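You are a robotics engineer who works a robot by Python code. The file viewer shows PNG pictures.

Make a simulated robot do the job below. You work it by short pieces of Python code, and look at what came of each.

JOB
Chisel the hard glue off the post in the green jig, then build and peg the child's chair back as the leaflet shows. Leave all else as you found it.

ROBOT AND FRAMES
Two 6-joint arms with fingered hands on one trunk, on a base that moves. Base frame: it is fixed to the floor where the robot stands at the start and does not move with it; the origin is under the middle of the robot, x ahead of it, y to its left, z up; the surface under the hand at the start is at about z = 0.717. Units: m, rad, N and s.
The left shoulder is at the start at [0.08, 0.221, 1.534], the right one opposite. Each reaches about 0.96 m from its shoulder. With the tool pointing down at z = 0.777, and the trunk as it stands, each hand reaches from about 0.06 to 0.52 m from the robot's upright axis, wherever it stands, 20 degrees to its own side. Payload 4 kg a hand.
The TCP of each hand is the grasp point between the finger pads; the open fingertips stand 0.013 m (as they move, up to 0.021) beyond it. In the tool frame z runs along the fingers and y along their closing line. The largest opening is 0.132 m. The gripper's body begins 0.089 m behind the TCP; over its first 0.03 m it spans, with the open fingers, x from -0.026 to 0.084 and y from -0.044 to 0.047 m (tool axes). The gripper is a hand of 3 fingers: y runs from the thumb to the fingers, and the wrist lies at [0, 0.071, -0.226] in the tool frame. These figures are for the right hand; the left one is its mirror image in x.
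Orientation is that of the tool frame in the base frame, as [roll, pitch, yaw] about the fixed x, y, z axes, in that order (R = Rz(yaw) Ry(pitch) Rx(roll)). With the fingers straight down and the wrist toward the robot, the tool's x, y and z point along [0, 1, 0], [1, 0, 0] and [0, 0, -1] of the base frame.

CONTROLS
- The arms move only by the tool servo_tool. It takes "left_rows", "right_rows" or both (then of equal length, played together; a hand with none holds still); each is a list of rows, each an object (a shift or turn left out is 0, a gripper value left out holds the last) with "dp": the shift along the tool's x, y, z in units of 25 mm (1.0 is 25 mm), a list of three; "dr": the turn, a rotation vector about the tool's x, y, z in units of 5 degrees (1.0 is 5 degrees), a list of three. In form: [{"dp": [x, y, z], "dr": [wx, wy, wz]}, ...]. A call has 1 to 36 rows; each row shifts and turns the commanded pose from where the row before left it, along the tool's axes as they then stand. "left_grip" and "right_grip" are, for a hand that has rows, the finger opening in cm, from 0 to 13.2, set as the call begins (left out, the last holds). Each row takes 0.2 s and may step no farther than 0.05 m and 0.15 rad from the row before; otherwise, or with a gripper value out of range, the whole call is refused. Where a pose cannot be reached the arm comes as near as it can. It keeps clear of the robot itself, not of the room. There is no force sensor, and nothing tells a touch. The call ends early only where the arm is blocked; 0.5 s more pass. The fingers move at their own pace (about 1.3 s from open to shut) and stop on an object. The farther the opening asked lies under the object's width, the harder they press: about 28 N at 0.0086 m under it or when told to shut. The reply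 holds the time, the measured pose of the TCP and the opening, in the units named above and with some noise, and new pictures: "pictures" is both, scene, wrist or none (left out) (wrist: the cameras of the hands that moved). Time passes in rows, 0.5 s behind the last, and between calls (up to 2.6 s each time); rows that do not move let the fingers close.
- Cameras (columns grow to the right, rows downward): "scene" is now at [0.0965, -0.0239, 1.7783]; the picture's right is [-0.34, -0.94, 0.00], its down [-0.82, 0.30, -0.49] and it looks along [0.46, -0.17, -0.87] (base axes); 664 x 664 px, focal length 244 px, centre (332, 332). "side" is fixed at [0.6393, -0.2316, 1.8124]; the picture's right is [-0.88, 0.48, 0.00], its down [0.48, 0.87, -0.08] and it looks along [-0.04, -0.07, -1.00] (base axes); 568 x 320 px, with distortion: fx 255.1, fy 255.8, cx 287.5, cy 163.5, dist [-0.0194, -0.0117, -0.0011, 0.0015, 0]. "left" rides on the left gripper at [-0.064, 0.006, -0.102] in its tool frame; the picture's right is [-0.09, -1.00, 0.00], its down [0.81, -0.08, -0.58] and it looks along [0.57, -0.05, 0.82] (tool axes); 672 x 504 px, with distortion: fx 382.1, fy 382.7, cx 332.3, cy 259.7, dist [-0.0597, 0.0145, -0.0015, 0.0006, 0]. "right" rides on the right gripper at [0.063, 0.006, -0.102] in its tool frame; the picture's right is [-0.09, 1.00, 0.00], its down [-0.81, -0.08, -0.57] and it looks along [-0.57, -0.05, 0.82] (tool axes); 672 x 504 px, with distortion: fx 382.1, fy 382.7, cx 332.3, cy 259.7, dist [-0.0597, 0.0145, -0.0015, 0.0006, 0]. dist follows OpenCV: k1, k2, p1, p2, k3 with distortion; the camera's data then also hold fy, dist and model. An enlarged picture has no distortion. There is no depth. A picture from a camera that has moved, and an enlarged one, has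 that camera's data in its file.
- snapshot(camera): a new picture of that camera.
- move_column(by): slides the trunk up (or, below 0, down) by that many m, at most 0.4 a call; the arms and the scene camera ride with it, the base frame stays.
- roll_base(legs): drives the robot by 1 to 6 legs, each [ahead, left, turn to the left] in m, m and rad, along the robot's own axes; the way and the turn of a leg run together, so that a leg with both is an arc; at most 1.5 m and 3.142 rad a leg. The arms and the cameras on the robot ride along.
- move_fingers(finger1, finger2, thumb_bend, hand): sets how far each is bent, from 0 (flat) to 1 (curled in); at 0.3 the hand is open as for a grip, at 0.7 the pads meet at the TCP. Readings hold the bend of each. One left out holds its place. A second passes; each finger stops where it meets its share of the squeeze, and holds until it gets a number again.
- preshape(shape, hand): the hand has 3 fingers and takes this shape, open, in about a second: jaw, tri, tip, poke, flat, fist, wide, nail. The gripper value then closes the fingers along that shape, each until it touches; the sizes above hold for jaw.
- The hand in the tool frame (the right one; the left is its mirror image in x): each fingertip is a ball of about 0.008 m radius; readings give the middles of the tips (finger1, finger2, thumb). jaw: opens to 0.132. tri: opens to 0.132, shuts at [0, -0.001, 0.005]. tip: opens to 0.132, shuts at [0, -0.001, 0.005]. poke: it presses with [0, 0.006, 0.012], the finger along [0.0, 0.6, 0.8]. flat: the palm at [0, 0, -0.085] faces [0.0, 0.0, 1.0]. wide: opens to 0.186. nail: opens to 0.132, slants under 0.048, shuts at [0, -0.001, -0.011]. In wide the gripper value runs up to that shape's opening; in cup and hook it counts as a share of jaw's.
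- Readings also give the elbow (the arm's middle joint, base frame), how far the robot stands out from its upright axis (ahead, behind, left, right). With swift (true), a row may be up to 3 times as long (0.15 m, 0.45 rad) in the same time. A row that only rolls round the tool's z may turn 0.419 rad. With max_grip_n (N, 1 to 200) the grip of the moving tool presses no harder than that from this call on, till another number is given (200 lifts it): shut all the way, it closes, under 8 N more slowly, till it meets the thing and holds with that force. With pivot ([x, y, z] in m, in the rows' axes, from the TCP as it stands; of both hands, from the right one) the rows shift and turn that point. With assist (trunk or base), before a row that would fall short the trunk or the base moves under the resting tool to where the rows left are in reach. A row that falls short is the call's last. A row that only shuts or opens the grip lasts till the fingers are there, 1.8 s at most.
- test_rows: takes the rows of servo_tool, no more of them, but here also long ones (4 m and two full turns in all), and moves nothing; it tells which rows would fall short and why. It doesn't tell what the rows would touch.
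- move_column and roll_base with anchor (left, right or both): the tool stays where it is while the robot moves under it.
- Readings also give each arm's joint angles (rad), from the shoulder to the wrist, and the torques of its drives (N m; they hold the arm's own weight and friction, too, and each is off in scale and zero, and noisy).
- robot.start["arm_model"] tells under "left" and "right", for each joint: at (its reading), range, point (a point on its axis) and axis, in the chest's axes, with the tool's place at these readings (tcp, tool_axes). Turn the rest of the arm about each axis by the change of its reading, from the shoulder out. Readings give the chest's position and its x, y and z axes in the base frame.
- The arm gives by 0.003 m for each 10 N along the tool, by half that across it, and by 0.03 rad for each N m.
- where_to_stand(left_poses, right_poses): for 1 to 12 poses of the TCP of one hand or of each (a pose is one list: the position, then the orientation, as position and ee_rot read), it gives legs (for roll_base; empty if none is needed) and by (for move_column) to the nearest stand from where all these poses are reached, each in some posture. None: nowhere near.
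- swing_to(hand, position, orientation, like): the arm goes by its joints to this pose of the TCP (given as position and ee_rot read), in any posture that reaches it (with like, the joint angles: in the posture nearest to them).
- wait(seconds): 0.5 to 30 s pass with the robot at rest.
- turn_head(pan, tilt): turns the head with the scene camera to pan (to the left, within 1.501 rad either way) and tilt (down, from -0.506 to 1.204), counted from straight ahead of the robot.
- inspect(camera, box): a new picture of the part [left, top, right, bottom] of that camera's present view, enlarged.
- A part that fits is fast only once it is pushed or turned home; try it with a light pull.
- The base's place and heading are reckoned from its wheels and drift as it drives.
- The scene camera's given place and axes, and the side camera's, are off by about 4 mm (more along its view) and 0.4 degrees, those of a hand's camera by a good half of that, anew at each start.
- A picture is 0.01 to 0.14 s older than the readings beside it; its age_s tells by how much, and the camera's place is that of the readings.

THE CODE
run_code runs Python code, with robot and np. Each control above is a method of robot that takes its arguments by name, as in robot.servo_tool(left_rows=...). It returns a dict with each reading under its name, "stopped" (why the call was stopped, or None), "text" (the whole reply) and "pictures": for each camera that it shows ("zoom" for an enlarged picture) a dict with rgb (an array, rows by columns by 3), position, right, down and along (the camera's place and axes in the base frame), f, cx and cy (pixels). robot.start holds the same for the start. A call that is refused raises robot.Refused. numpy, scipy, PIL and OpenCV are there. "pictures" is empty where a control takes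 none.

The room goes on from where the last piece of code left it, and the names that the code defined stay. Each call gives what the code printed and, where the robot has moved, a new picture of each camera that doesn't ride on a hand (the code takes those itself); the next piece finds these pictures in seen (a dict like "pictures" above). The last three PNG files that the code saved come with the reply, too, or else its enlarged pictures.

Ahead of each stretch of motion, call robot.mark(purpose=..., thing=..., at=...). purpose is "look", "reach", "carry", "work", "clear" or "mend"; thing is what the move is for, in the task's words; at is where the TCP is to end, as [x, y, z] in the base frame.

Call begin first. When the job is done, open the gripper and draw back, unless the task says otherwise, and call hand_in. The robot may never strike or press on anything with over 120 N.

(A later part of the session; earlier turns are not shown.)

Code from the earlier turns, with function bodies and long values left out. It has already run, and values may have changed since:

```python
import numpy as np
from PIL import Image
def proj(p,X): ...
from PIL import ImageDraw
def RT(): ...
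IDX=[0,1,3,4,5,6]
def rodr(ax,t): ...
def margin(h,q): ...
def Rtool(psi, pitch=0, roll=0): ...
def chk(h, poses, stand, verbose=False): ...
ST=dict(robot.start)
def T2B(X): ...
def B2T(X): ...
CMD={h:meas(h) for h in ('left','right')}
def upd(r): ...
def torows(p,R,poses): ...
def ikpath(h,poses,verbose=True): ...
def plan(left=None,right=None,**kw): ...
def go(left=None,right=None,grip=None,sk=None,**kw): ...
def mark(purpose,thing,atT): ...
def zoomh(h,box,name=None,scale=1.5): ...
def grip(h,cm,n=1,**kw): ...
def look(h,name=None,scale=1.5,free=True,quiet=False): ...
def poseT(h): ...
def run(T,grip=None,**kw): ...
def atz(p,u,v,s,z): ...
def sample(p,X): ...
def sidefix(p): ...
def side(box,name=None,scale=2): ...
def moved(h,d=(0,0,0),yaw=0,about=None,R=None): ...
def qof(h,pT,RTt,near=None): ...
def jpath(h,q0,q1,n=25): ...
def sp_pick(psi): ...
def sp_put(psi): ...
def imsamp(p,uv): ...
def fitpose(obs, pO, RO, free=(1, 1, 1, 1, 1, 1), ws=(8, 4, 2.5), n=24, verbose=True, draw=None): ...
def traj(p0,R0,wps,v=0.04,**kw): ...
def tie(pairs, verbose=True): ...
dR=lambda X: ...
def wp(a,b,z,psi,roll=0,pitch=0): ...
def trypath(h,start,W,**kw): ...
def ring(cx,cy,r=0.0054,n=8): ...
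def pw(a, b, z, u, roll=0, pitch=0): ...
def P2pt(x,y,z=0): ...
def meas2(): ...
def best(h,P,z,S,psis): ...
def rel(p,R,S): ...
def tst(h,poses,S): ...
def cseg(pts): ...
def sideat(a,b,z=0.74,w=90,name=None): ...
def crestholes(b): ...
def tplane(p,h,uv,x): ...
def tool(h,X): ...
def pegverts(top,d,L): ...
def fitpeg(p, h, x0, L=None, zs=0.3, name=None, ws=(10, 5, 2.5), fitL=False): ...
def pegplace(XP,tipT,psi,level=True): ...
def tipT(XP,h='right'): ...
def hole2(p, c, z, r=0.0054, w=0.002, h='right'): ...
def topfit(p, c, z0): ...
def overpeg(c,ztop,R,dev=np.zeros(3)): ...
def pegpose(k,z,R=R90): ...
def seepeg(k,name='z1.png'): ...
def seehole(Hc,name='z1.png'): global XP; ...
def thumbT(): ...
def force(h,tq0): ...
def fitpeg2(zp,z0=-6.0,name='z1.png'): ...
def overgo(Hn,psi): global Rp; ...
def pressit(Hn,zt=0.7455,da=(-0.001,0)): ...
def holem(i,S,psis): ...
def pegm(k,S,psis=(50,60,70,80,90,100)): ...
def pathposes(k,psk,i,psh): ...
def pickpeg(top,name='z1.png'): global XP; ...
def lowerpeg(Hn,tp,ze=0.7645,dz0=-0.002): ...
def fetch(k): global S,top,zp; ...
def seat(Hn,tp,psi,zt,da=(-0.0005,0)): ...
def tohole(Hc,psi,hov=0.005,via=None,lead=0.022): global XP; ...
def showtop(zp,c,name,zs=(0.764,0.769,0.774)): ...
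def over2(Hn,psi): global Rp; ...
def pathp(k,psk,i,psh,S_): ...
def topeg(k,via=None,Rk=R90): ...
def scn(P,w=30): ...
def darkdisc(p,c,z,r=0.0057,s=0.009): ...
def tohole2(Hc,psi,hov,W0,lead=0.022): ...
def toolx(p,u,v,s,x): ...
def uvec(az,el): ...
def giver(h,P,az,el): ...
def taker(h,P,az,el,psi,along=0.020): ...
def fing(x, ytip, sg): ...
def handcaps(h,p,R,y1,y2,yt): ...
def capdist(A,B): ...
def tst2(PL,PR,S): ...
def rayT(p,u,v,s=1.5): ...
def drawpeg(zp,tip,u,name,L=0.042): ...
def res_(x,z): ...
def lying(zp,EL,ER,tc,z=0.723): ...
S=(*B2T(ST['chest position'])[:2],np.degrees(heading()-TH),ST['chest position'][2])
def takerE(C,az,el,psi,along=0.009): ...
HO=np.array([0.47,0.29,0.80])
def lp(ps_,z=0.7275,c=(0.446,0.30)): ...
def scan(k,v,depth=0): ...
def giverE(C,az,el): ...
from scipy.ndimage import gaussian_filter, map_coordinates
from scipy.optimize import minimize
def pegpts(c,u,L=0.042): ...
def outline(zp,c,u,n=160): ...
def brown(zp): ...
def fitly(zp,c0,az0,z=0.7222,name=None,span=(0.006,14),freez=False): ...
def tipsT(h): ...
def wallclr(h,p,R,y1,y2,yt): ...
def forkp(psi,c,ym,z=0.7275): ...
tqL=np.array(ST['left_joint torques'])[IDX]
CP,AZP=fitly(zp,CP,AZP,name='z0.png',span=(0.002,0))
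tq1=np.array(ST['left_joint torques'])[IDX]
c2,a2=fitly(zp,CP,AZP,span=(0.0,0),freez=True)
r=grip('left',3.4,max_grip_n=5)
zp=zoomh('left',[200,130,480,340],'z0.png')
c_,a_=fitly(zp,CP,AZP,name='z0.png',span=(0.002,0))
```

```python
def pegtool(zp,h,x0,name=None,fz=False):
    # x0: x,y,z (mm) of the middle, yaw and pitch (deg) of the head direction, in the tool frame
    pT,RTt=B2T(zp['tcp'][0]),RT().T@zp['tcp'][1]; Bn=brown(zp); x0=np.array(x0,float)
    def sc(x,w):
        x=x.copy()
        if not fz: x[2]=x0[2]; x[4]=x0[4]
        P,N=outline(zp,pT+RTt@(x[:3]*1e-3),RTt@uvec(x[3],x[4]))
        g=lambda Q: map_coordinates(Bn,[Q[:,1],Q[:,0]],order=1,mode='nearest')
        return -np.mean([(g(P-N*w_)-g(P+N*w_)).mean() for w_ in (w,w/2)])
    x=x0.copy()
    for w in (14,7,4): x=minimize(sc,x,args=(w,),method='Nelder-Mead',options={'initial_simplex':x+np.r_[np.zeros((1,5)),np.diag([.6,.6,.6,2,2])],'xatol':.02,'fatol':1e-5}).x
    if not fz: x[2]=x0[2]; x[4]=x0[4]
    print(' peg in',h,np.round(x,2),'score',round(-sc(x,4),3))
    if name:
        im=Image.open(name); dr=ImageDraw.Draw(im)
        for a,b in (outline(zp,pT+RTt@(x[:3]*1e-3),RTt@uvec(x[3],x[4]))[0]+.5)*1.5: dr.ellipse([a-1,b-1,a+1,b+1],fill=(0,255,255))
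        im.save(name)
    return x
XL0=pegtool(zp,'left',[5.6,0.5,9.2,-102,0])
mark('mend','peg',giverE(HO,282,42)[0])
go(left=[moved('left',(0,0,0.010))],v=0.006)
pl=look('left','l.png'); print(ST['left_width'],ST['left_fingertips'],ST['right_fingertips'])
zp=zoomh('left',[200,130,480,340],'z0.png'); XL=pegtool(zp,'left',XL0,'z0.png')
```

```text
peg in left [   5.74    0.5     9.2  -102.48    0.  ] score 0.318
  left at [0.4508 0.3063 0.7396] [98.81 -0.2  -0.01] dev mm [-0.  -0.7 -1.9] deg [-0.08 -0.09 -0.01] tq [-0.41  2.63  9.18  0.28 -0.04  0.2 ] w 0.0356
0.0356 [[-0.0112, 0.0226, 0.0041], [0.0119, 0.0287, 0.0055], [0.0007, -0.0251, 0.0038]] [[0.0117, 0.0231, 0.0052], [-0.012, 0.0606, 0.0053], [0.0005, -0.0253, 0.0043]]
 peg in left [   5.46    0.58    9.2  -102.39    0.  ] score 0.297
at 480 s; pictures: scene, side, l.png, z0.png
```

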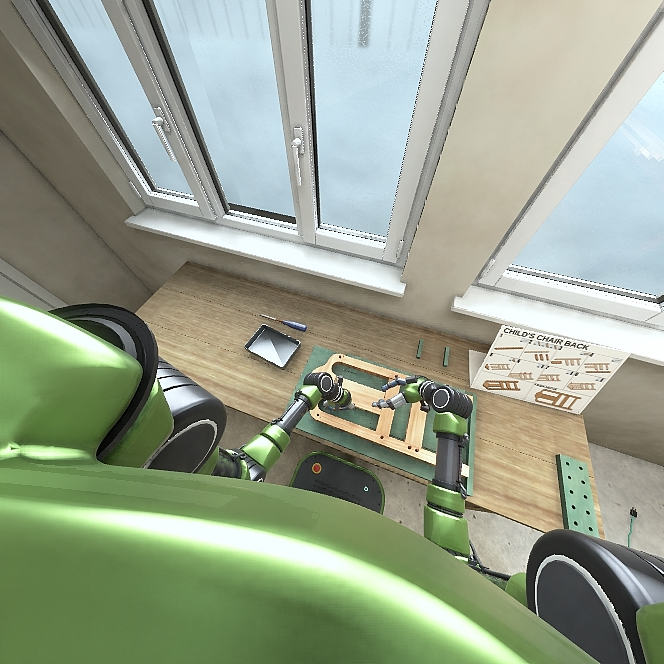

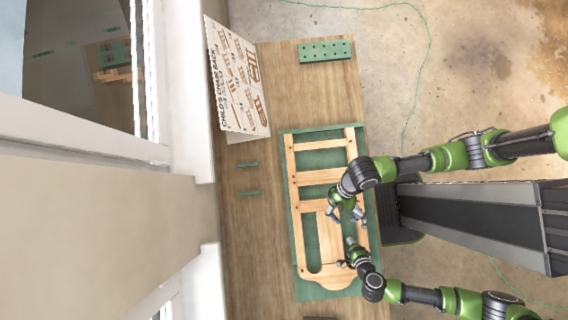

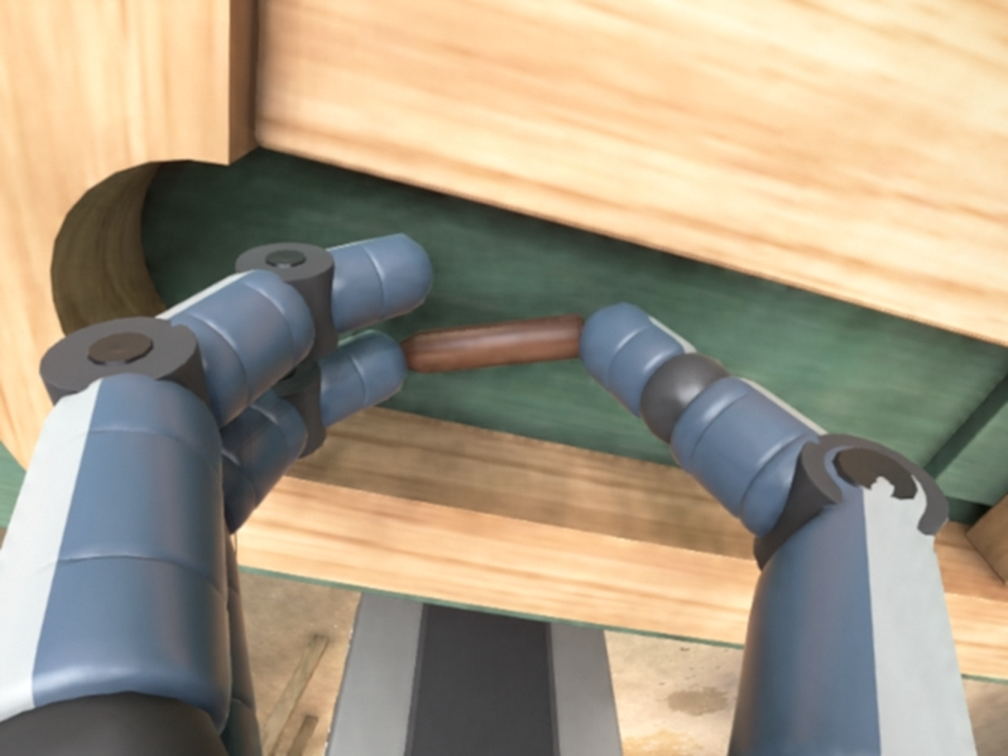

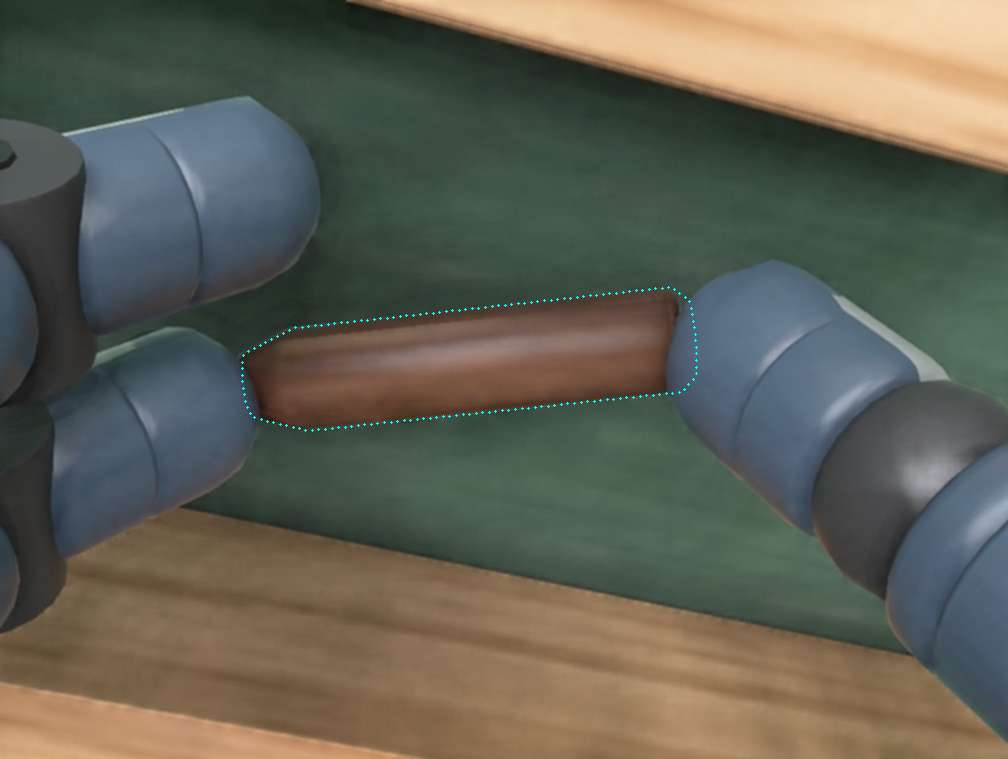

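```python
zp=zoomh('left',[200,130,480,340]); XL=pegtool(zp,'left',XL0); pegtool(zp,'left',XL0,fz=True)
PE=XL[:3]*1e-3; HEAD_E=uvec(XL[3],0); print(PE,HEAD_E)
def giverE(C,az,el):
    R=Rtool(az-(180+np.degrees(np.arctan2(-HEAD_E[0],-HEAD_E[1])))); u0=R@HEAD_E; ax=np.cross(u0,[0,0,1]); R=rodr(ax/np.linalg.norm(ax),np.radians(el))@R
    return np.array(C)-R@PE,R
g=giverE(HO,282,42); print(g[1]@HEAD_E,uvec(282,42))
def fing(x,ytip,sg):
    e=ytip-0.008
    P=[np.array([x,sg*ytip,0.005]),np.array([x,sg*(0.0225+0.66*e),-0.0145]),np.array([x,sg*(0.038+0.42*e),-0.043]),np.array([x,sg*0.033,-0.09])]
    return [(P[0],P[1],0.0088),(P[1],P[2],0.010),(P[2],P[3],0.012)]
for HO_ in ([0.47,0.29,0.80],[0.45,0.29,0.795]):
  for az,el in ((282,42),(288,42),(282,50),(290,35)):
    g=giverE(HO_,az,el); mg=chk('left',[g],S); u=uvec(az,el); G=handcaps('left',*g,0.023,0.0287,0.0255); out=[]
    for ps_ in (155,164,173,182,191):
        t=takerE(HO_,az,el,ps_); m=chk('right',[t],S)
        cl=[min(capdist(G,handcaps('right',t[0]+u*s_,t[1],y1,0.06,y1)) for s_ in ss) for y1,ss in ((0.024,(0,0.01,0.02,0.03,0.04,0.06)),(0.0105,(0,)))]
        out.append((ps_,round(float(m[0]),2),cl))
    print(HO_,az,el,round(float(mg[0]),2)); [print('    ',x) for x in out]
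```

```text
peg in left [   5.46    0.59    9.2  -102.39    0.  ] score 0.296
 peg in left [   6.65    1.3    10.94 -104.98   -4.24] score 0.314
[0.0055 0.0006 0.0092] [-0.2145 -0.9767  0.    ]
[ 0.1545 -0.7269  0.6691] [ 0.1545 -0.7269  0.6691]
[0.47, 0.29, 0.8] 282 42 0.36
     (155, 0.59, [(0.004, 6, 0), (0.0011, 6, 0)])
     (164, 0.49, [(0.0056, 6, 0), (0.0016, 6, 0)])
     (173, 0.41, [(0.0067, 6, 0), (0.0022, 6, 0)])
     (182, 0.09, [(0.0074, 6, 0), (0.0021, 6, 6)])
     (191, -0.03, [(0.007, 6, 6), (0.0015, 6, 6)])
[0.47, 0.29, 0.8] 288 42 0.45
     (155, 0.68, [(0.0025, 8, 4), (0.0007, 6, 0)])
     (164, 0.59, [(0.0046, 6, 0), (0.0012, 6, 0)])
     (173, 0.4, [(0.006, 6, 0), (0.0018, 6, 0)])
     (182, 0.13, [(0.007, 6, 0), (0.0024, 6, 0)])
     (191, -0.11, [(0.0074, 6, 6), (0.0019, 6, 6)])
[0.47, 0.29, 0.8] 282 50 0.26
     (155, 0.67, [(0.004, 6, 0), (0.0011, 6, 0)])
     (164, 0.56, [(0.0056, 6, 0), (0.0016, 6, 0)])
     (173, 0.47, [(0.0067, 6, 0), (0.0022, 6, 0)])
     (182, 0.36, [(0.0074, 6, 0), (0.0021, 6, 6)])
     (191, 0.03, [(0.007, 6, 6), (0.0015, 6, 6)])
[0.47, 0.29, 0.8] 290 35 0.57
     (155, 0.69, [(0.0007, 8, 4), (0.0005, 6, 0)])
     (164, 0.49, [(0.0042, 6, 0), (0.0011, 6, 0)])
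     (173, 0.24, [(0.0058, 6, 0), (0.0017, 6, 0)])
     (182, -0.03, [(0.0068, 6, 0), (0.0022, 6, 0)])
     (191, 0.04, [(0.0075, 6, 0), (0.002, 6, 6)])
[0.45, 0.29, 0.795] 282 42 0.34
     (155, 0.56, [(0.004, 6, 0), (0.0011, 6, 0)])
     (164, 0.46, [(0.0056, 6, 0), (0.0016, 6, 0)])
     (173, 0.38, [(0.0067, 6, 0), (0.0022, 6, 0)])
     (182, 0.11, [(0.0074, 6, 0), (0.0021, 6, 6)])
     (191, -0.02, [(0.007, 6, 6), (0.0015, 6, 6)])
[0.45, 0.29, 0.795] 288 42 0.43
     (155, 0.66, [(0.0025, 8, 4), (0.0007, 6, 0)])
     (164, 0.57, [(0.0046, 6, 0), (0.0012, 6, 0)])
     (173, 0.43, [(0.006, 6, 0), (0.0018, 6, 0)])
     (182, 0.14, [(0.007, 6, 0), (0.0024, 6, 0)])
     (191, -0.11, [(0.0074, 6, 6), (0.0019, 6, 6)])
[0.45, 0.29, 0.795] 282 50 0.24
     (155, 0.65, [(0.004, 6, 0), (0.0011, 6, 0)])
     (164, 0.54, [(0.0056, 6, 0), (0.0016, 6, 0)])
     (173, 0.44, [(0.0067, 6, 0), (0.0022, 6, 0)])
     (182, 0.36, [(0.0074, 6, 0), (0.0021, 6, 6)])
     (191, 0.06, [(0.007, 6, 6), (0.0015, 6, 6)])
[0.45, 0.29, 0.795] 290 35 0.56
     (155, 0.67, [(0.0007, 8, 4), (0.0005, 6, 0)])
     (164, 0.5, [(0.0042, 6, 0), (0.0011, 6, 0)])
     (173, 0.25, [(0.0058, 6, 0), (0.0017, 6, 0)])
     (182, -0.03, [(0.0068, 6, 0), (0.0022, 6, 0)])
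     (191, 0.05, [(0.0075, 6, 0), (0.002, 6, 6)])
at 480 s; pictures: 1301_zoom.png
```

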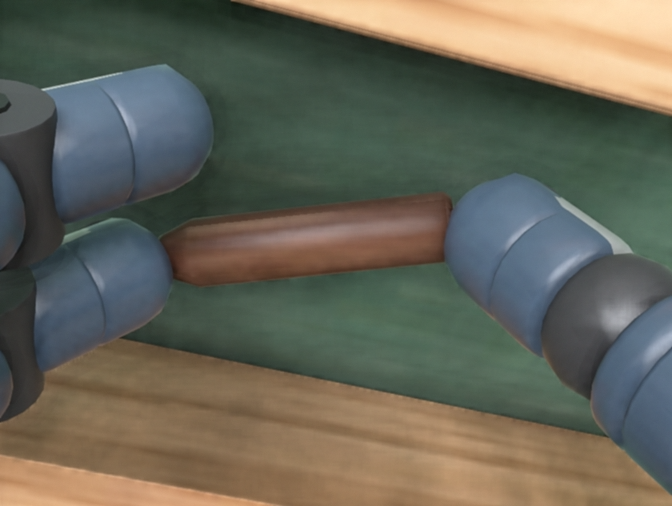

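```python
HO=np.array([0.45,0.29,0.795]); AZ,EL_,PSR=282,46,173
g=giverE(HO,AZ,EL_); t=takerE(HO,AZ,EL_,PSR,0.008); u=uvec(AZ,EL_)
PLw=[moved('left',(0,0,0.035)),g]; PRw=[(t[0]+u*0.05,t[1])]
T=plan(PLw,PRw,v=0.014,blend=0.01); print(len(T['left'])); ok=True
for (pl_,Rl),(pr_,Rr) in zip(T['left'],T['right']):
    pa,Ra=B2T(pl_),RT().T@Rl
    A=handcaps('left',pa,Ra,0.023,0.0287,0.0255); B_=handcaps('right',B2T(pr_),RT().T@Rr,0.024,0.06,0.025)
    cd=capdist(A,B_); wc=wallclr('left',pa,Ra,0.023,0.0287,0.0255); print(np.round(pa,3),cd,wc); ok&=cd[0]>0.008 and wc.min()>4
for h in T:
    qs=ikpath(h,T[h],False); m_=None if qs is None else round(min(margin(h,x).min() for x in qs),2); print(h,m_); ok&=m_ is not None and m_>0
assert ok
mark('mend','peg',g[0])
r=run(T)
pl=look('left','l.png'); zl=zoomh('left',[200,130,480,340],'z0.png'); XL=pegtool(zl,'left',XL0,'z0.png'); print(ST['left_fingertips'])
pr=look('right','r.png')
```

```text
11
[0.451 0.306 0.745] (0.0833, 9, 3) [  12.5    9.  1000. ]
[0.451 0.306 0.755] (0.0676, 9, 3) [  15.4   12.1 1000. ]
[0.451 0.306 0.768] (0.0499, 9, 3) [19.7 20.9 55.9]
[0.451 0.305 0.777] (0.0419, 9, 3) [24.6 27.  60. ]
[0.452 0.304 0.782] (0.0424, 9, 3) [26.  28.  54.5]
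[0.452 0.303 0.786] (0.0452, 9, 3) [27.6 29.2 51.1]
[0.452 0.301 0.79 ] (0.0398, 8, 0) [29.3 30.6 49.4]
[0.453 0.3   0.794] (0.0337, 8, 0) [31.2 32.4 47.7]
[0.453 0.298 0.798] (0.0288, 7, 0) [33.4 34.5 46.2]
[0.454 0.297 0.801] (0.0222, 7, 0) [35.3 36.4 44.8]
[0.454 0.296 0.803] (0.0196, 7, 0) [36.3 37.4 43.9]
left 0.29
right 0.38
  left at [0.4537 0.2972 0.8038] [93.48 -8.77 45.6 ] dev mm [-0.3  0.9  1.1] deg [-0.28  0.09  0.11] tq [-0.51  3.52  7.65  0.73 -0.3   0.14] w 0.034
 peg in left [   6.15   -3.31    9.2  -115.84    0.  ] score 0.144
[[-0.0124, 0.0255, 0.0054], [0.0116, 0.0251, 0.0044], [0.0001, -0.0262, 0.0046]]
  right at [0.4599 0.2531 0.8426] [166.34 -40.92 -17.7 ] dev mm [-0.3  1.1 -2. ] deg [-0.09  0.21  0.08] tq [1.1  4.65 8.19 0.51 0.66 0.1 ] w 0.0352
at 483 s; pictures: scene, side, l.png, z0.png, r.png
```

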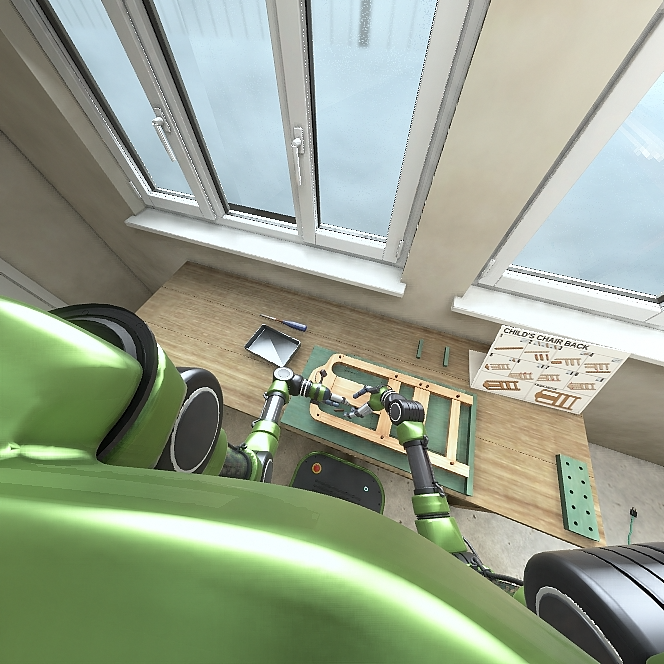

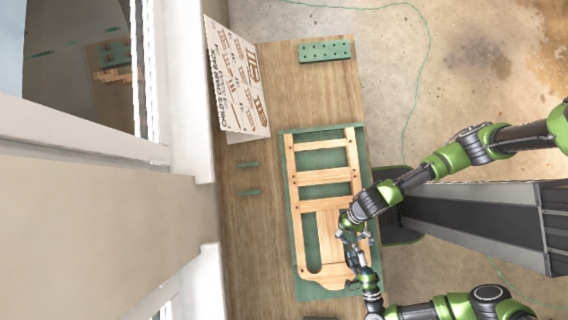

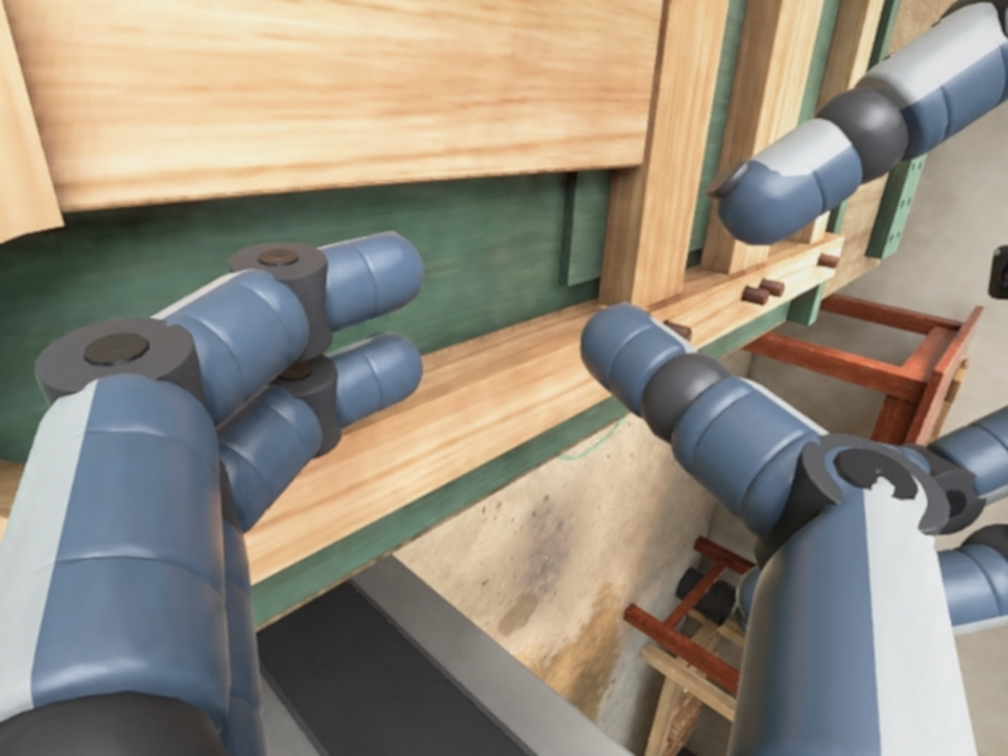

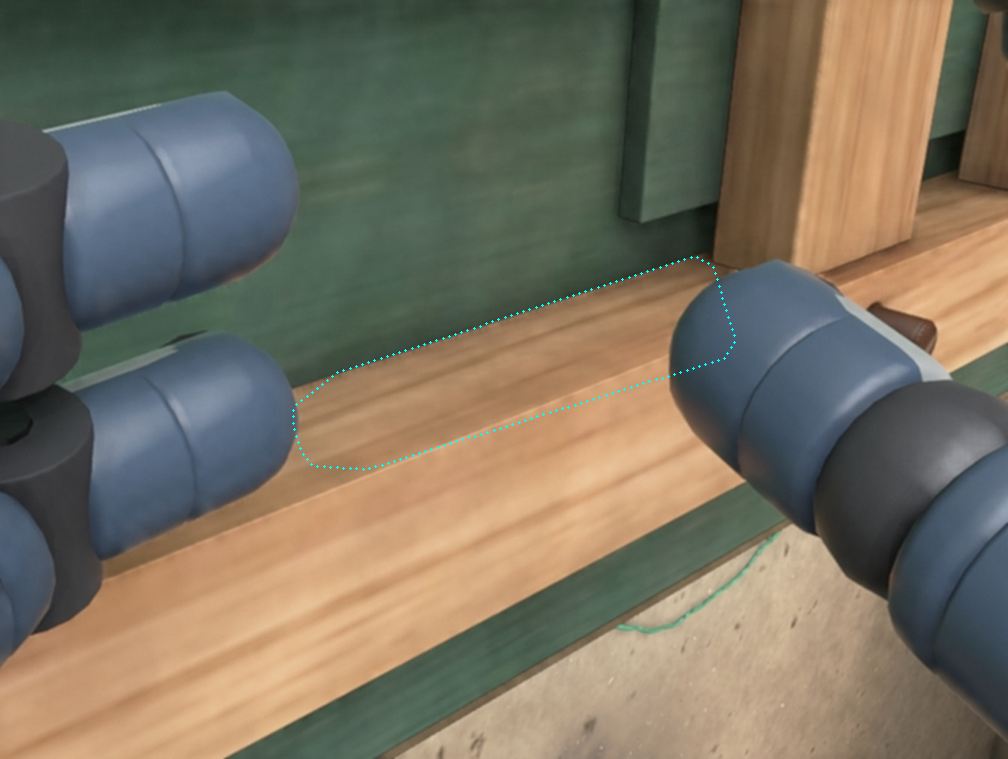

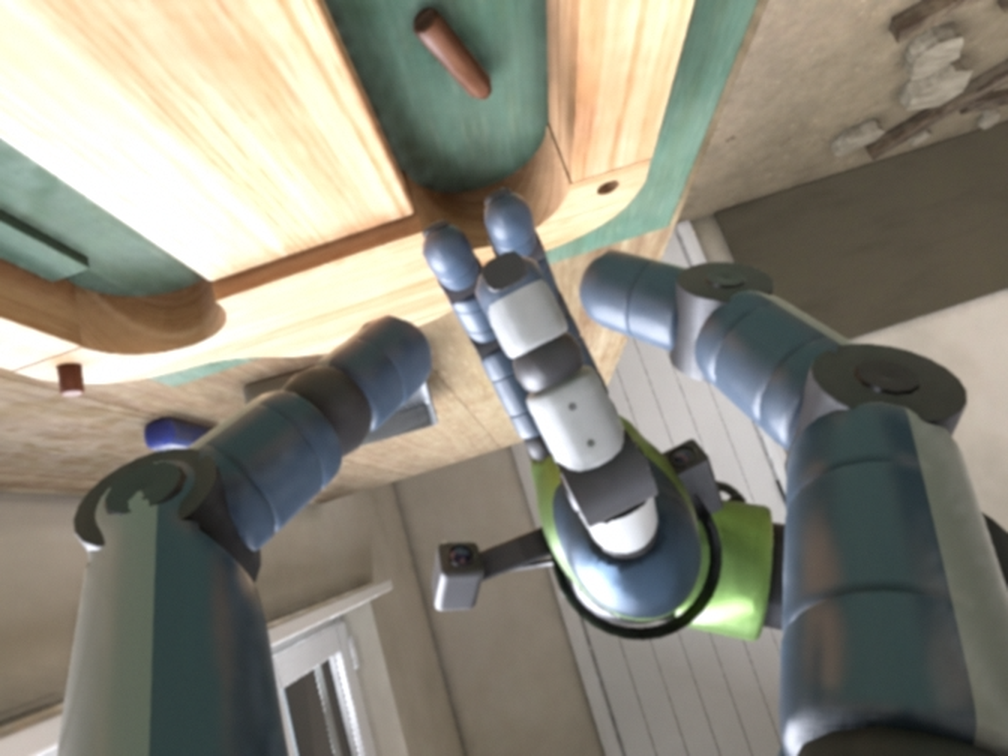

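```python
zr=zoomh('right',[240,0,370,98],'z0.png'); c0=atz(pr,452,52,1.5,0.7222); print(c0); CP,AZP=fitly(zr,c0,-69,name='z0.png',span=(0.004,21))
za=zoomh('left',[460,60,610,172],'z1.png'); zb=zoomh('right',[270,115,390,205],'z2.png')
print(ST['right_fingertips'],ST['left_fingertips'])
```

```text
[0.4461 0.2972 0.7222]
 peg centre [0.445  0.3007 0.7222] head az -69.2 score 0.283
[[0.0117, 0.0231, 0.0052], [-0.012, 0.0606, 0.0053], [0.0005, -0.0253, 0.0043]] [[-0.0124, 0.0255, 0.0054], [0.0116, 0.0251, 0.0044], [0.0001, -0.0262, 0.0046]]
at 483 s; pictures: z0.png, z1.png, z2.png
```

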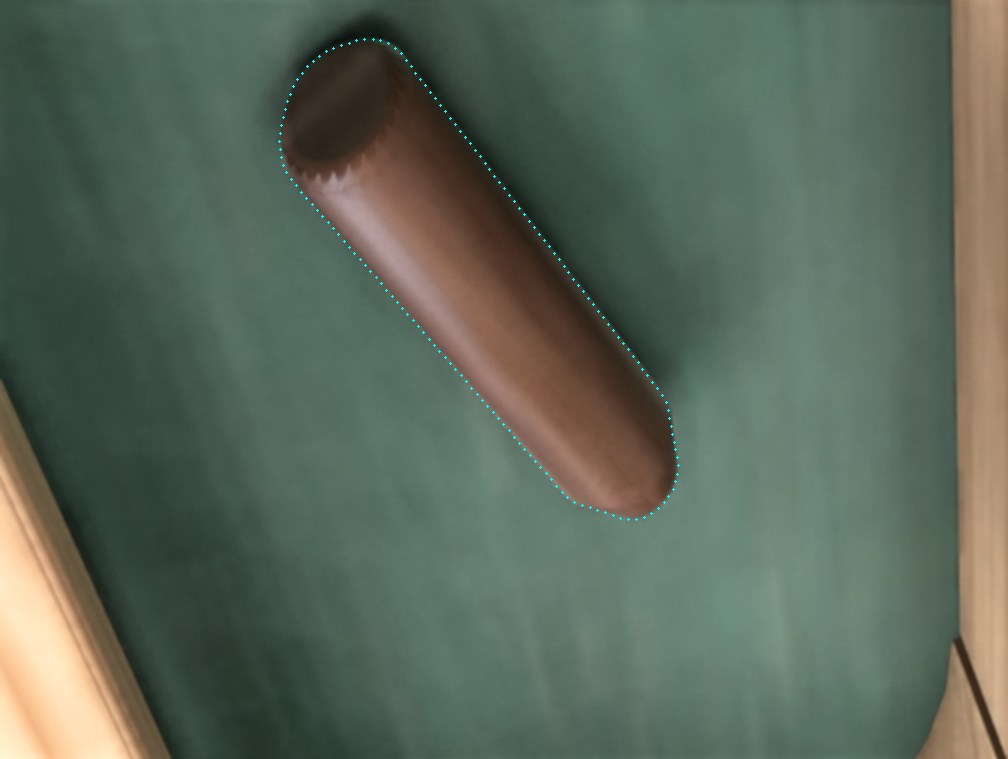

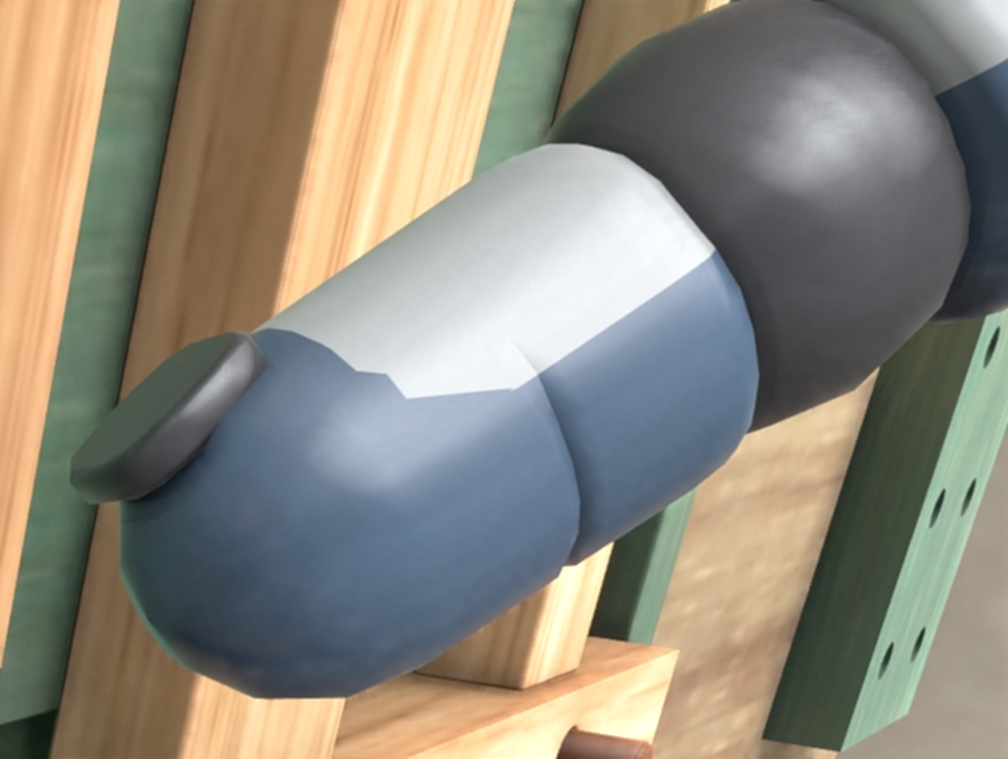

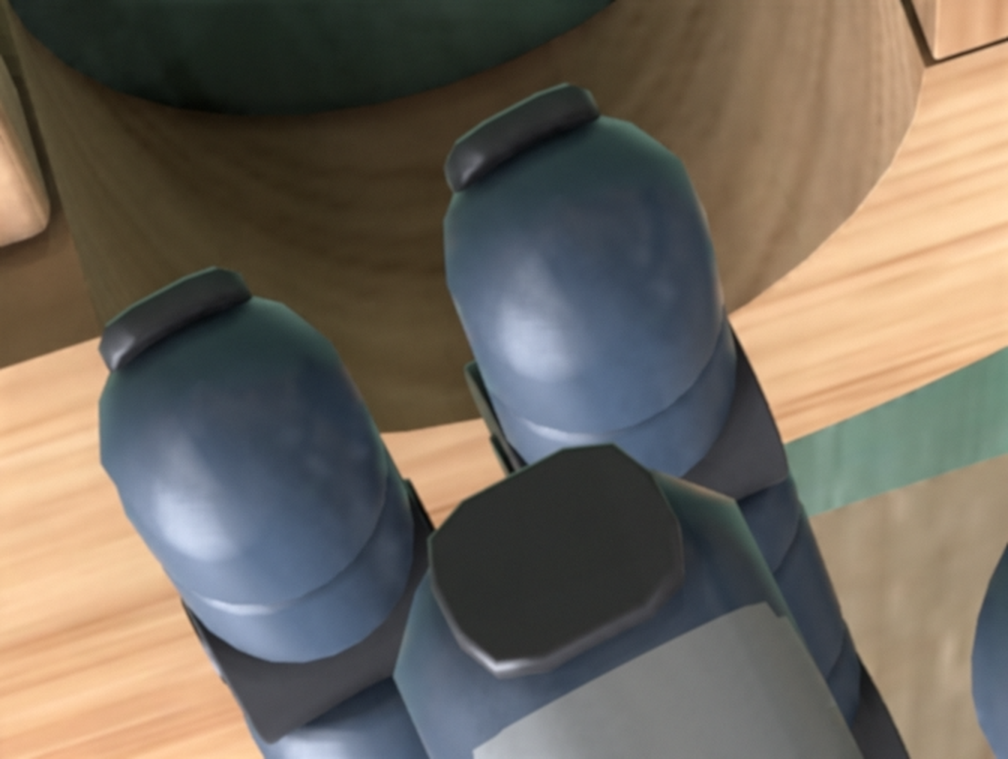

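```python
pT,RTt=poseT('right')
print('nail shape shut: f1 tip',toolx(pr,531,338,1.5,0.012),'dip cap',toolx(pr,657,298,1.5,0.0225),'pip cap',toolx(pr,871,373,1.5,0.024))
print('   thumb tip',toolx(pr,474,398,1.5,0),'dip',toolx(pr,378,445,1.5,0),'pip cap',toolx(pr,150,485,1.5,0.011))
print('nail shape open 3 cm: f1 tip',toolx(pr,628,331,1.5,0.012),'dip cap',toolx(pr,771,298,1.5,0.0225),'pip cap',toolx(pr,990,395,1.5,0.024))
print('   thumb tip',toolx(pr,390,397,1.5,0),'dip',toolx(pr,288,458,1.5,0),'pip cap',toolx(pr,45,528,1.5,0.011))
print('jaw now: f1 tip',toolx(pr,618,290,1.5,0.012),'dip cap',toolx(pr,726,281,1.5,0.0225),'pip',toolx(pr,886,377,1.5,0.024),' thumb',toolx(pr,392,357,1.5,0),toolx(pr,330,412,1.5,0))
# right thumb seen from the left camera, on planes of the right tool frame
print('view dir in right tool',RTt.T@rayT(za,300,500)[1])
for nm,(u_,v_),x_ in (('ball',(302,517),0),('dip',(765,222),0),('nail edge near',(95,500),-0.003),('nail edge far',(72,465),0.003),('nail root near',(250,345),-0.003),('nail under',(135,497),-0.004)):
    print(nm,toolx(za,u_,v_,1.5,x_))
print('ledge',atz(zl,641,220,1.5,0.7235),atz(zl,620,214,1.5,0.7175),atz(zl,716,204,1.5,0.7235),'rail foot',atz(zl,714,262,1.5,0.7235),'rail top',atz(zl,795,262,1.5,0.7425))
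```

```text
nail shape shut: f1 tip [ 12.    5.4 -12.3] dip cap [ 22.5  25.1 -21.3] pip cap [ 24.   44.  -47.3]
   thumb tip [  0.   -6.3 -12.6] dip [  0.  -23.  -24.6] pip cap [ 11.  -51.1 -43.4]
nail shape open 3 cm: f1 tip [ 12.   22.6 -12.6] dip cap [ 22.5  41.5 -24.3] pip cap [ 24.   54.1 -53. ]
   thumb tip [  0.  -23.1 -10.1] dip [  0.  -39.  -26.4] pip cap [ 11.  -62.8 -50.8]
jaw now: f1 tip [12.  23.7  4. ] dip cap [ 22.5  37.  -17.4] pip [ 24.   45.3 -48.3]  thumb [  0.  -25.1   5.1] [  0.  -34.4 -13.6]
view dir in right tool [ 0.9302  0.0037 -0.367 ]
ball [  0.  -23.6   4.6]
dip [  0.  -33.9 -15.7]
nail edge near [ -3.  -25.5  15. ]
nail edge far [  3.  -27.2  14.2]
nail root near [ -3.  -31.3   8.1]
nail under [ -4.  -25.4  13.6]
ledge [0.4246 0.1687 0.7235] [0.4243 0.1676 0.7175] [0.4233 0.1435 0.7235] rail foot [0.4105 0.1419 0.7235] rail top [0.415  0.1416 0.7425]
at 483 s; pictures: none, as the robot has not moved
```

```python
PE=np.array([0.006,0,0.0097]); HEAD_E=uvec(-102,0)
def frameclr(h,p,R,y1,y2,yt):
    C=handcaps(h,p,R,y1,y2,yt); P=np.concatenate([a+(b-a)*np.linspace(0,1,12)[:,None] for a,b,r_ in C]); Rr=np.repeat([c[2] for c in C],12)
    dpost=np.hypot(np.maximum(P[:,0]-0.4105,0),np.maximum(P[:,2]-0.748,0))-Rr
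    dspl=np.hypot(np.maximum(0.477-P[:,0],0),np.maximum(P[:,2]-0.7395,0))-Rr
    rad=np.hypot(P[:,0]-0.4455,P[:,1]-0.352); darch=np.where(P[:,1]>0.352,np.hypot(np.maximum(0.035-rad,0),np.maximum(P[:,2]-0.748,0))-Rr,1)
    return np.round(np.array([dpost.min(),dspl.min(),darch.min(),(P[:,2]-Rr).min()-0.7175])*1e3,1)
HO=np.array([0.447,0.296,0.770])
for AZ,EL_,PSR in ((290,46,178),(288,46,176),(286,44,175),(290,42,175),(290,50,182)):
    g=giverE(HO,AZ,EL_); t=takerE(HO,AZ,EL_,PSR,0.008); u=uvec(AZ,EL_); G=handcaps('left',*g,0.026,0.0285,0.027)
    cl=[min(capdist(G,handcaps('right',t[0]+u*s_,t[1],y1,0.06,y1)) for s_ in ss) for y1,ss in ((0.024,(0,0.01,0.02,0.03,0.04,0.06)),(0.0105,(0,)))]
    g0=giverE([0.445,0.301,0.7222],290.8,0); G0=handcaps('left',*g0,0.035,0.035,0.035)
    print(AZ,EL_,PSR,round(float(chk('left',[g],S)[0]),2),round(float(chk('right',[t,(t[0]+u*0.1,t[1])],S)[0]),2),cl,frameclr('left',*g,0.026,0.0285,0.027),frameclr('right',*t,0.024,0.06,0.024),[capdist(G0,handcaps('right',t[0]+u*s_,t[1],0.024,0.06,0.024))[0] for s_ in (0.06,0.08,0.1)])
```

```text
290 46 178 0.4 0.23 [(0.007, 6, 0), (0.0035, 6, 0)] [16.5 14.6 16.  26. ] [  25.    25.6 1000.    47.4] [0.0017, 0.0066, 0.0178]
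288 46 176 0.37 0.27 [(0.007, 6, 0), (0.0035, 6, 0)] [17.8 14.  16.8 26. ] [  24.8   25.6 1000.    47.4] [0.0021, 0.007, 0.0181]
286 44 175 0.37 0.24 [(0.0071, 6, 0), (0.0036, 6, 6)] [19.7 14.1 19.7 26.8] [  24.3   25.7 1000.    47.4] [0.0048, 0.01, 0.0212]
290 42 175 0.45 0.21 [(0.0066, 6, 0), (0.0033, 6, 0)] [17.9 15.8 20.6 27.7] [  25.7   24.1 1000.    45.9] [0.0041, 0.0099, 0.0215]
290 50 182 0.34 0.22 [(0.0073, 6, 0), (0.0034, 6, 6)] [13.6 13.4 11.7 24.4] [  24.2   27.3 1000.    49. ] [-0.0006, 0.0034, 0.0143]
at 483 s; pictures: none, as the robot has not moved
```

```python
def drawballs(zp,name,P,r=0.008,col=(255,255,0)):
    im=Image.open(name); dr=ImageDraw.Draw(im); cam=B2T(zp['position']); th=np.linspace(0,2*np.pi,50)[:,None]
    for c in P:
        d=c-cam; d/=np.linalg.norm(d); e1=np.cross(d,[0.1,0.2,1]); e1/=np.linalg.norm(e1); e2=np.cross(d,e1)
        for a,b in np.r_[(proj(zp,T2B(c+r*(np.cos(th)*e1+np.sin(th)*e2)))+.5)*1.5,(proj(zp,T2B(c[None]))+.5)*1.5]: dr.ellipse([a-1.5,b-1.5,a+1.5,b+1.5],fill=col)
    im.save(name)
pl=look('left'); pr=look('right')
za=zoomh('left',[370,70,610,270],'z1.png'); zb=zoomh('right',[210,115,450,295],'z2.png')
for z__,n_ in ((za,'z1.png'),(zb,'z2.png')):
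    drawballs(z__,n_,tipsT('left')); drawballs(z__,n_,tipsT('right'),col=(0,255,255))
```

```text
left at [0.4537 0.2972 0.8038] [93.48 -8.78 45.6 ] dev mm [-0.1  0.3  0.4] deg [-0.1   0.03  0.04] tq [-0.51  3.52  7.65  0.73 -0.3   0.14] w 0.034
  right at [0.4599 0.2531 0.8426] [166.34 -40.92 -17.7 ] dev mm [-0.1  0.2 -0.3] deg [-0.02  0.04  0.01] tq [1.1  4.65 8.19 0.51 0.66 0.1 ] w 0.0352
at 483 s; pictures: z1.png, z2.png
```

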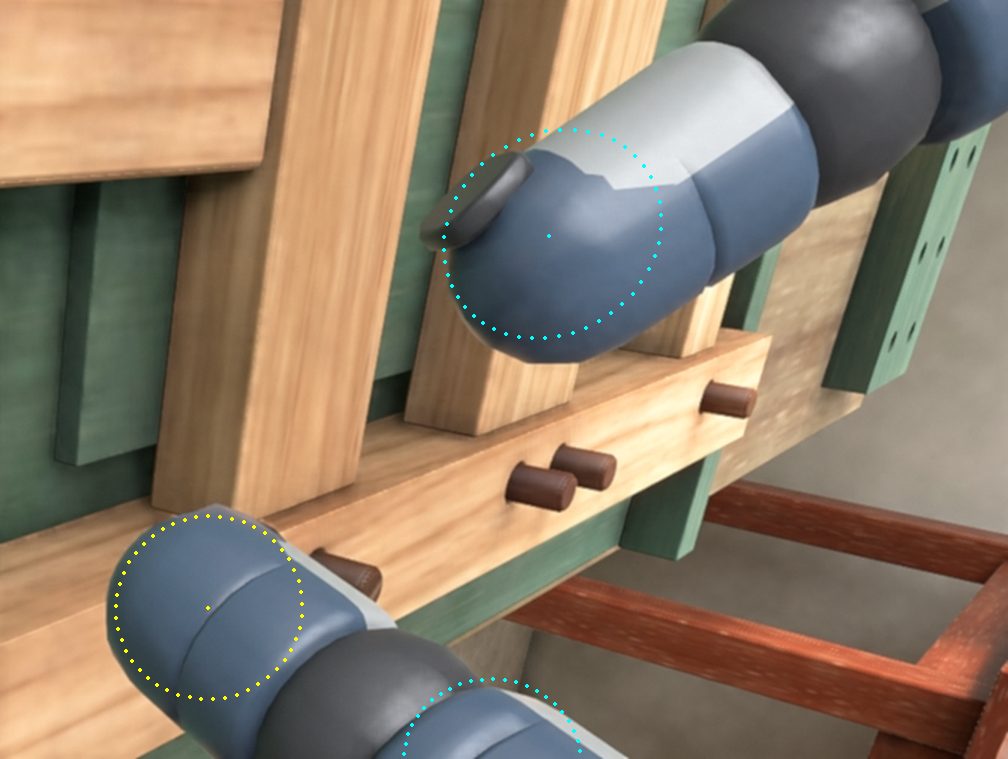

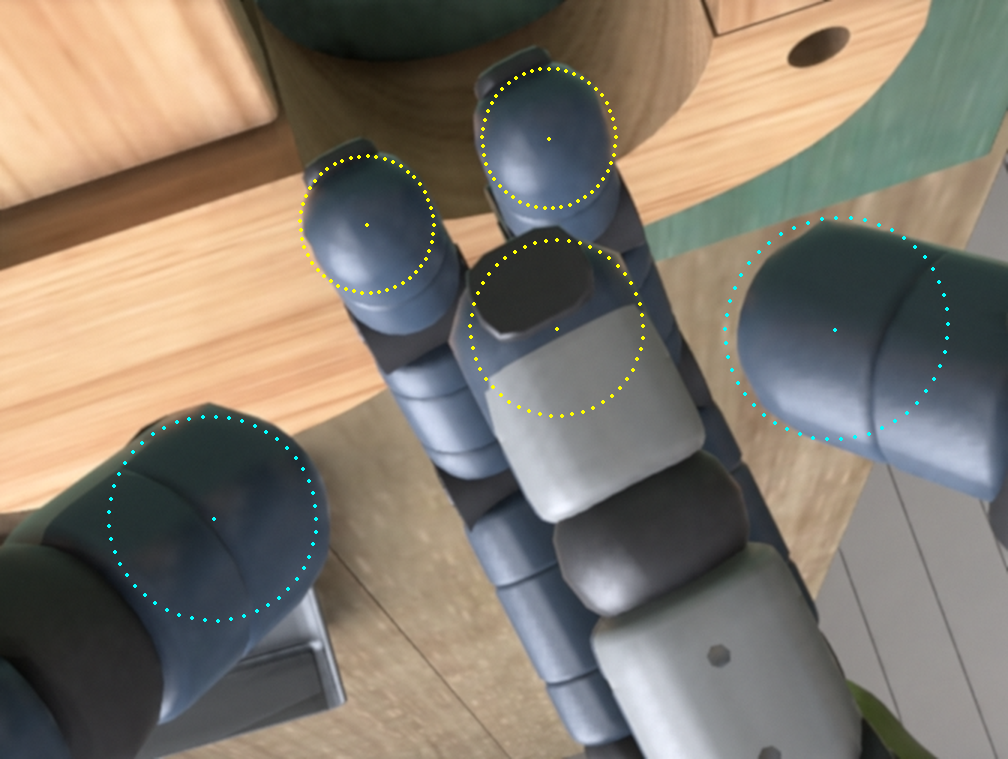

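```python
AZ,EL_,PSR=288,46,176
t=takerE(HO,AZ,EL_,PSR,0.008); u=uvec(AZ,EL_)
g=giverE([CP[0],CP[1],0.7255],AZP+360,0)
PLw=[(g[0]+[0,0.004,0.035],g[1]),g]; PRw=[(t[0]+u*0.11+[0,0,0.005],t[1])]
TL=plan(left=PLw,v=0.011,blend=0.01)['left']; TR=list(plan(right=PRw,v=0.012)['right']); TR+= [TR[-1]]*(len(TL)-len(TR)); T={'left':TL,'right':TR}; ok=len(TL)==len(TR)
for (pl_,Rl),(pr_,Rr) in zip(T['left'],T['right']):
    pa,Ra=B2T(pl_),RT().T@Rl
    A=handcaps('left',pa,Ra,0.035,0.035,0.035); B_=handcaps('right',B2T(pr_),RT().T@Rr,0.024,0.06,0.025)
    cd=capdist(A,B_); wc=frameclr('left',pa,Ra,0.035,0.035,0.035); print(np.round(pa,3),cd,wc); ok&=cd[0]>0.008 and wc[:3].min()>4
for h in T:
    qs=ikpath(h,T[h],False); m_=None if qs is None else round(min(margin(h,x).min() for x in qs),2); print(h,m_); ok&=m_ is not None and m_>0
assert ok
mark('mend','peg',g[0]-[0,0,0.003])
r=run(T,grip={'left':5.2})
pr=look('right'); pl=look('left','l.png'); print(tipsT('left'),ST['left_fingertips']); tqL=np.array(ST['left_joint torques'])[IDX]
zp=zoomh('left',[200,130,480,340],'z0.png'); CP,AZP=fitly(zp,CP,AZP,z=0.7216,name='z0.png',span=(0.004,7)); print('peg in tool',tool('left',CP)*1e3)
```

```text
[0.454 0.298 0.802] (0.0155, 6, 0) [33.1 29.  41.  46.5]
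[0.453 0.299 0.798] (0.0212, 7, 0) [31.  27.4 40.9 44.9]
[0.453 0.3   0.793] (0.0282, 7, 0) [28.6 25.8 40.7 43.3]
[0.452 0.301 0.788] (0.0312, 8, 0) [26.5 24.7 42.  42. ]
[0.452 0.302 0.784] (0.0356, 8, 0) [24.6 24.  41.1 40.9]
[0.452 0.303 0.779] (0.038, 9, 3) [22.8 23.6 42.  40.1]
[0.451 0.305 0.774] (0.0284, 9, 3) [21.3 23.5 45.  39.4]
[0.451 0.305 0.767] (0.0222, 9, 3) [18.2 20.7 46.8 35.3]
[0.451 0.304 0.757] (0.0225, 9, 3) [14.8 14.3 40.7 25.6]
[0.451 0.303 0.747] (0.0246, 9, 3) [14.2 10.9 36.7 15.8]
[0.451 0.302 0.739] (0.025, 9, 0) [13.2 10.7 30.4  7.9]
[0.451 0.302 0.735] (0.0252, 9, 0) [12.5 10.7 27.3  3.9]
left 0.32
right 0.27
  right at [0.4752 0.2194 0.8687] [168.25 -40.04 -20.06] dev mm [ 0.9 -0.2  1. ] deg [-0.03  0.14 -0.32] tq [0.45 5.03 8.35 0.54 0.53 0.14] w 0.0352
  left at [0.4514 0.3024 0.7353] [98.74  0.24 -0.18] dev mm [0.4 0.9 0.1] deg [ 0.15  0.26 -0.04] tq [-0.72  3.95  9.    0.34  0.05  0.17] w 0.0515
[[0.4579 0.3382 0.7302]
 [0.4341 0.3341 0.7302]
 [0.4566 0.2672 0.7315]] [[-0.0121, 0.0346, 0.0051], [0.0121, 0.0342, 0.0051], [0.0, -0.0353, 0.0037]]
 peg centre [0.4443 0.3014 0.7216] head az -69.4 score 0.358
peg in tool [ 6.9187  0.3439 13.6523]
at 486 s; pictures: scene, side, l.png, z0.png
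```

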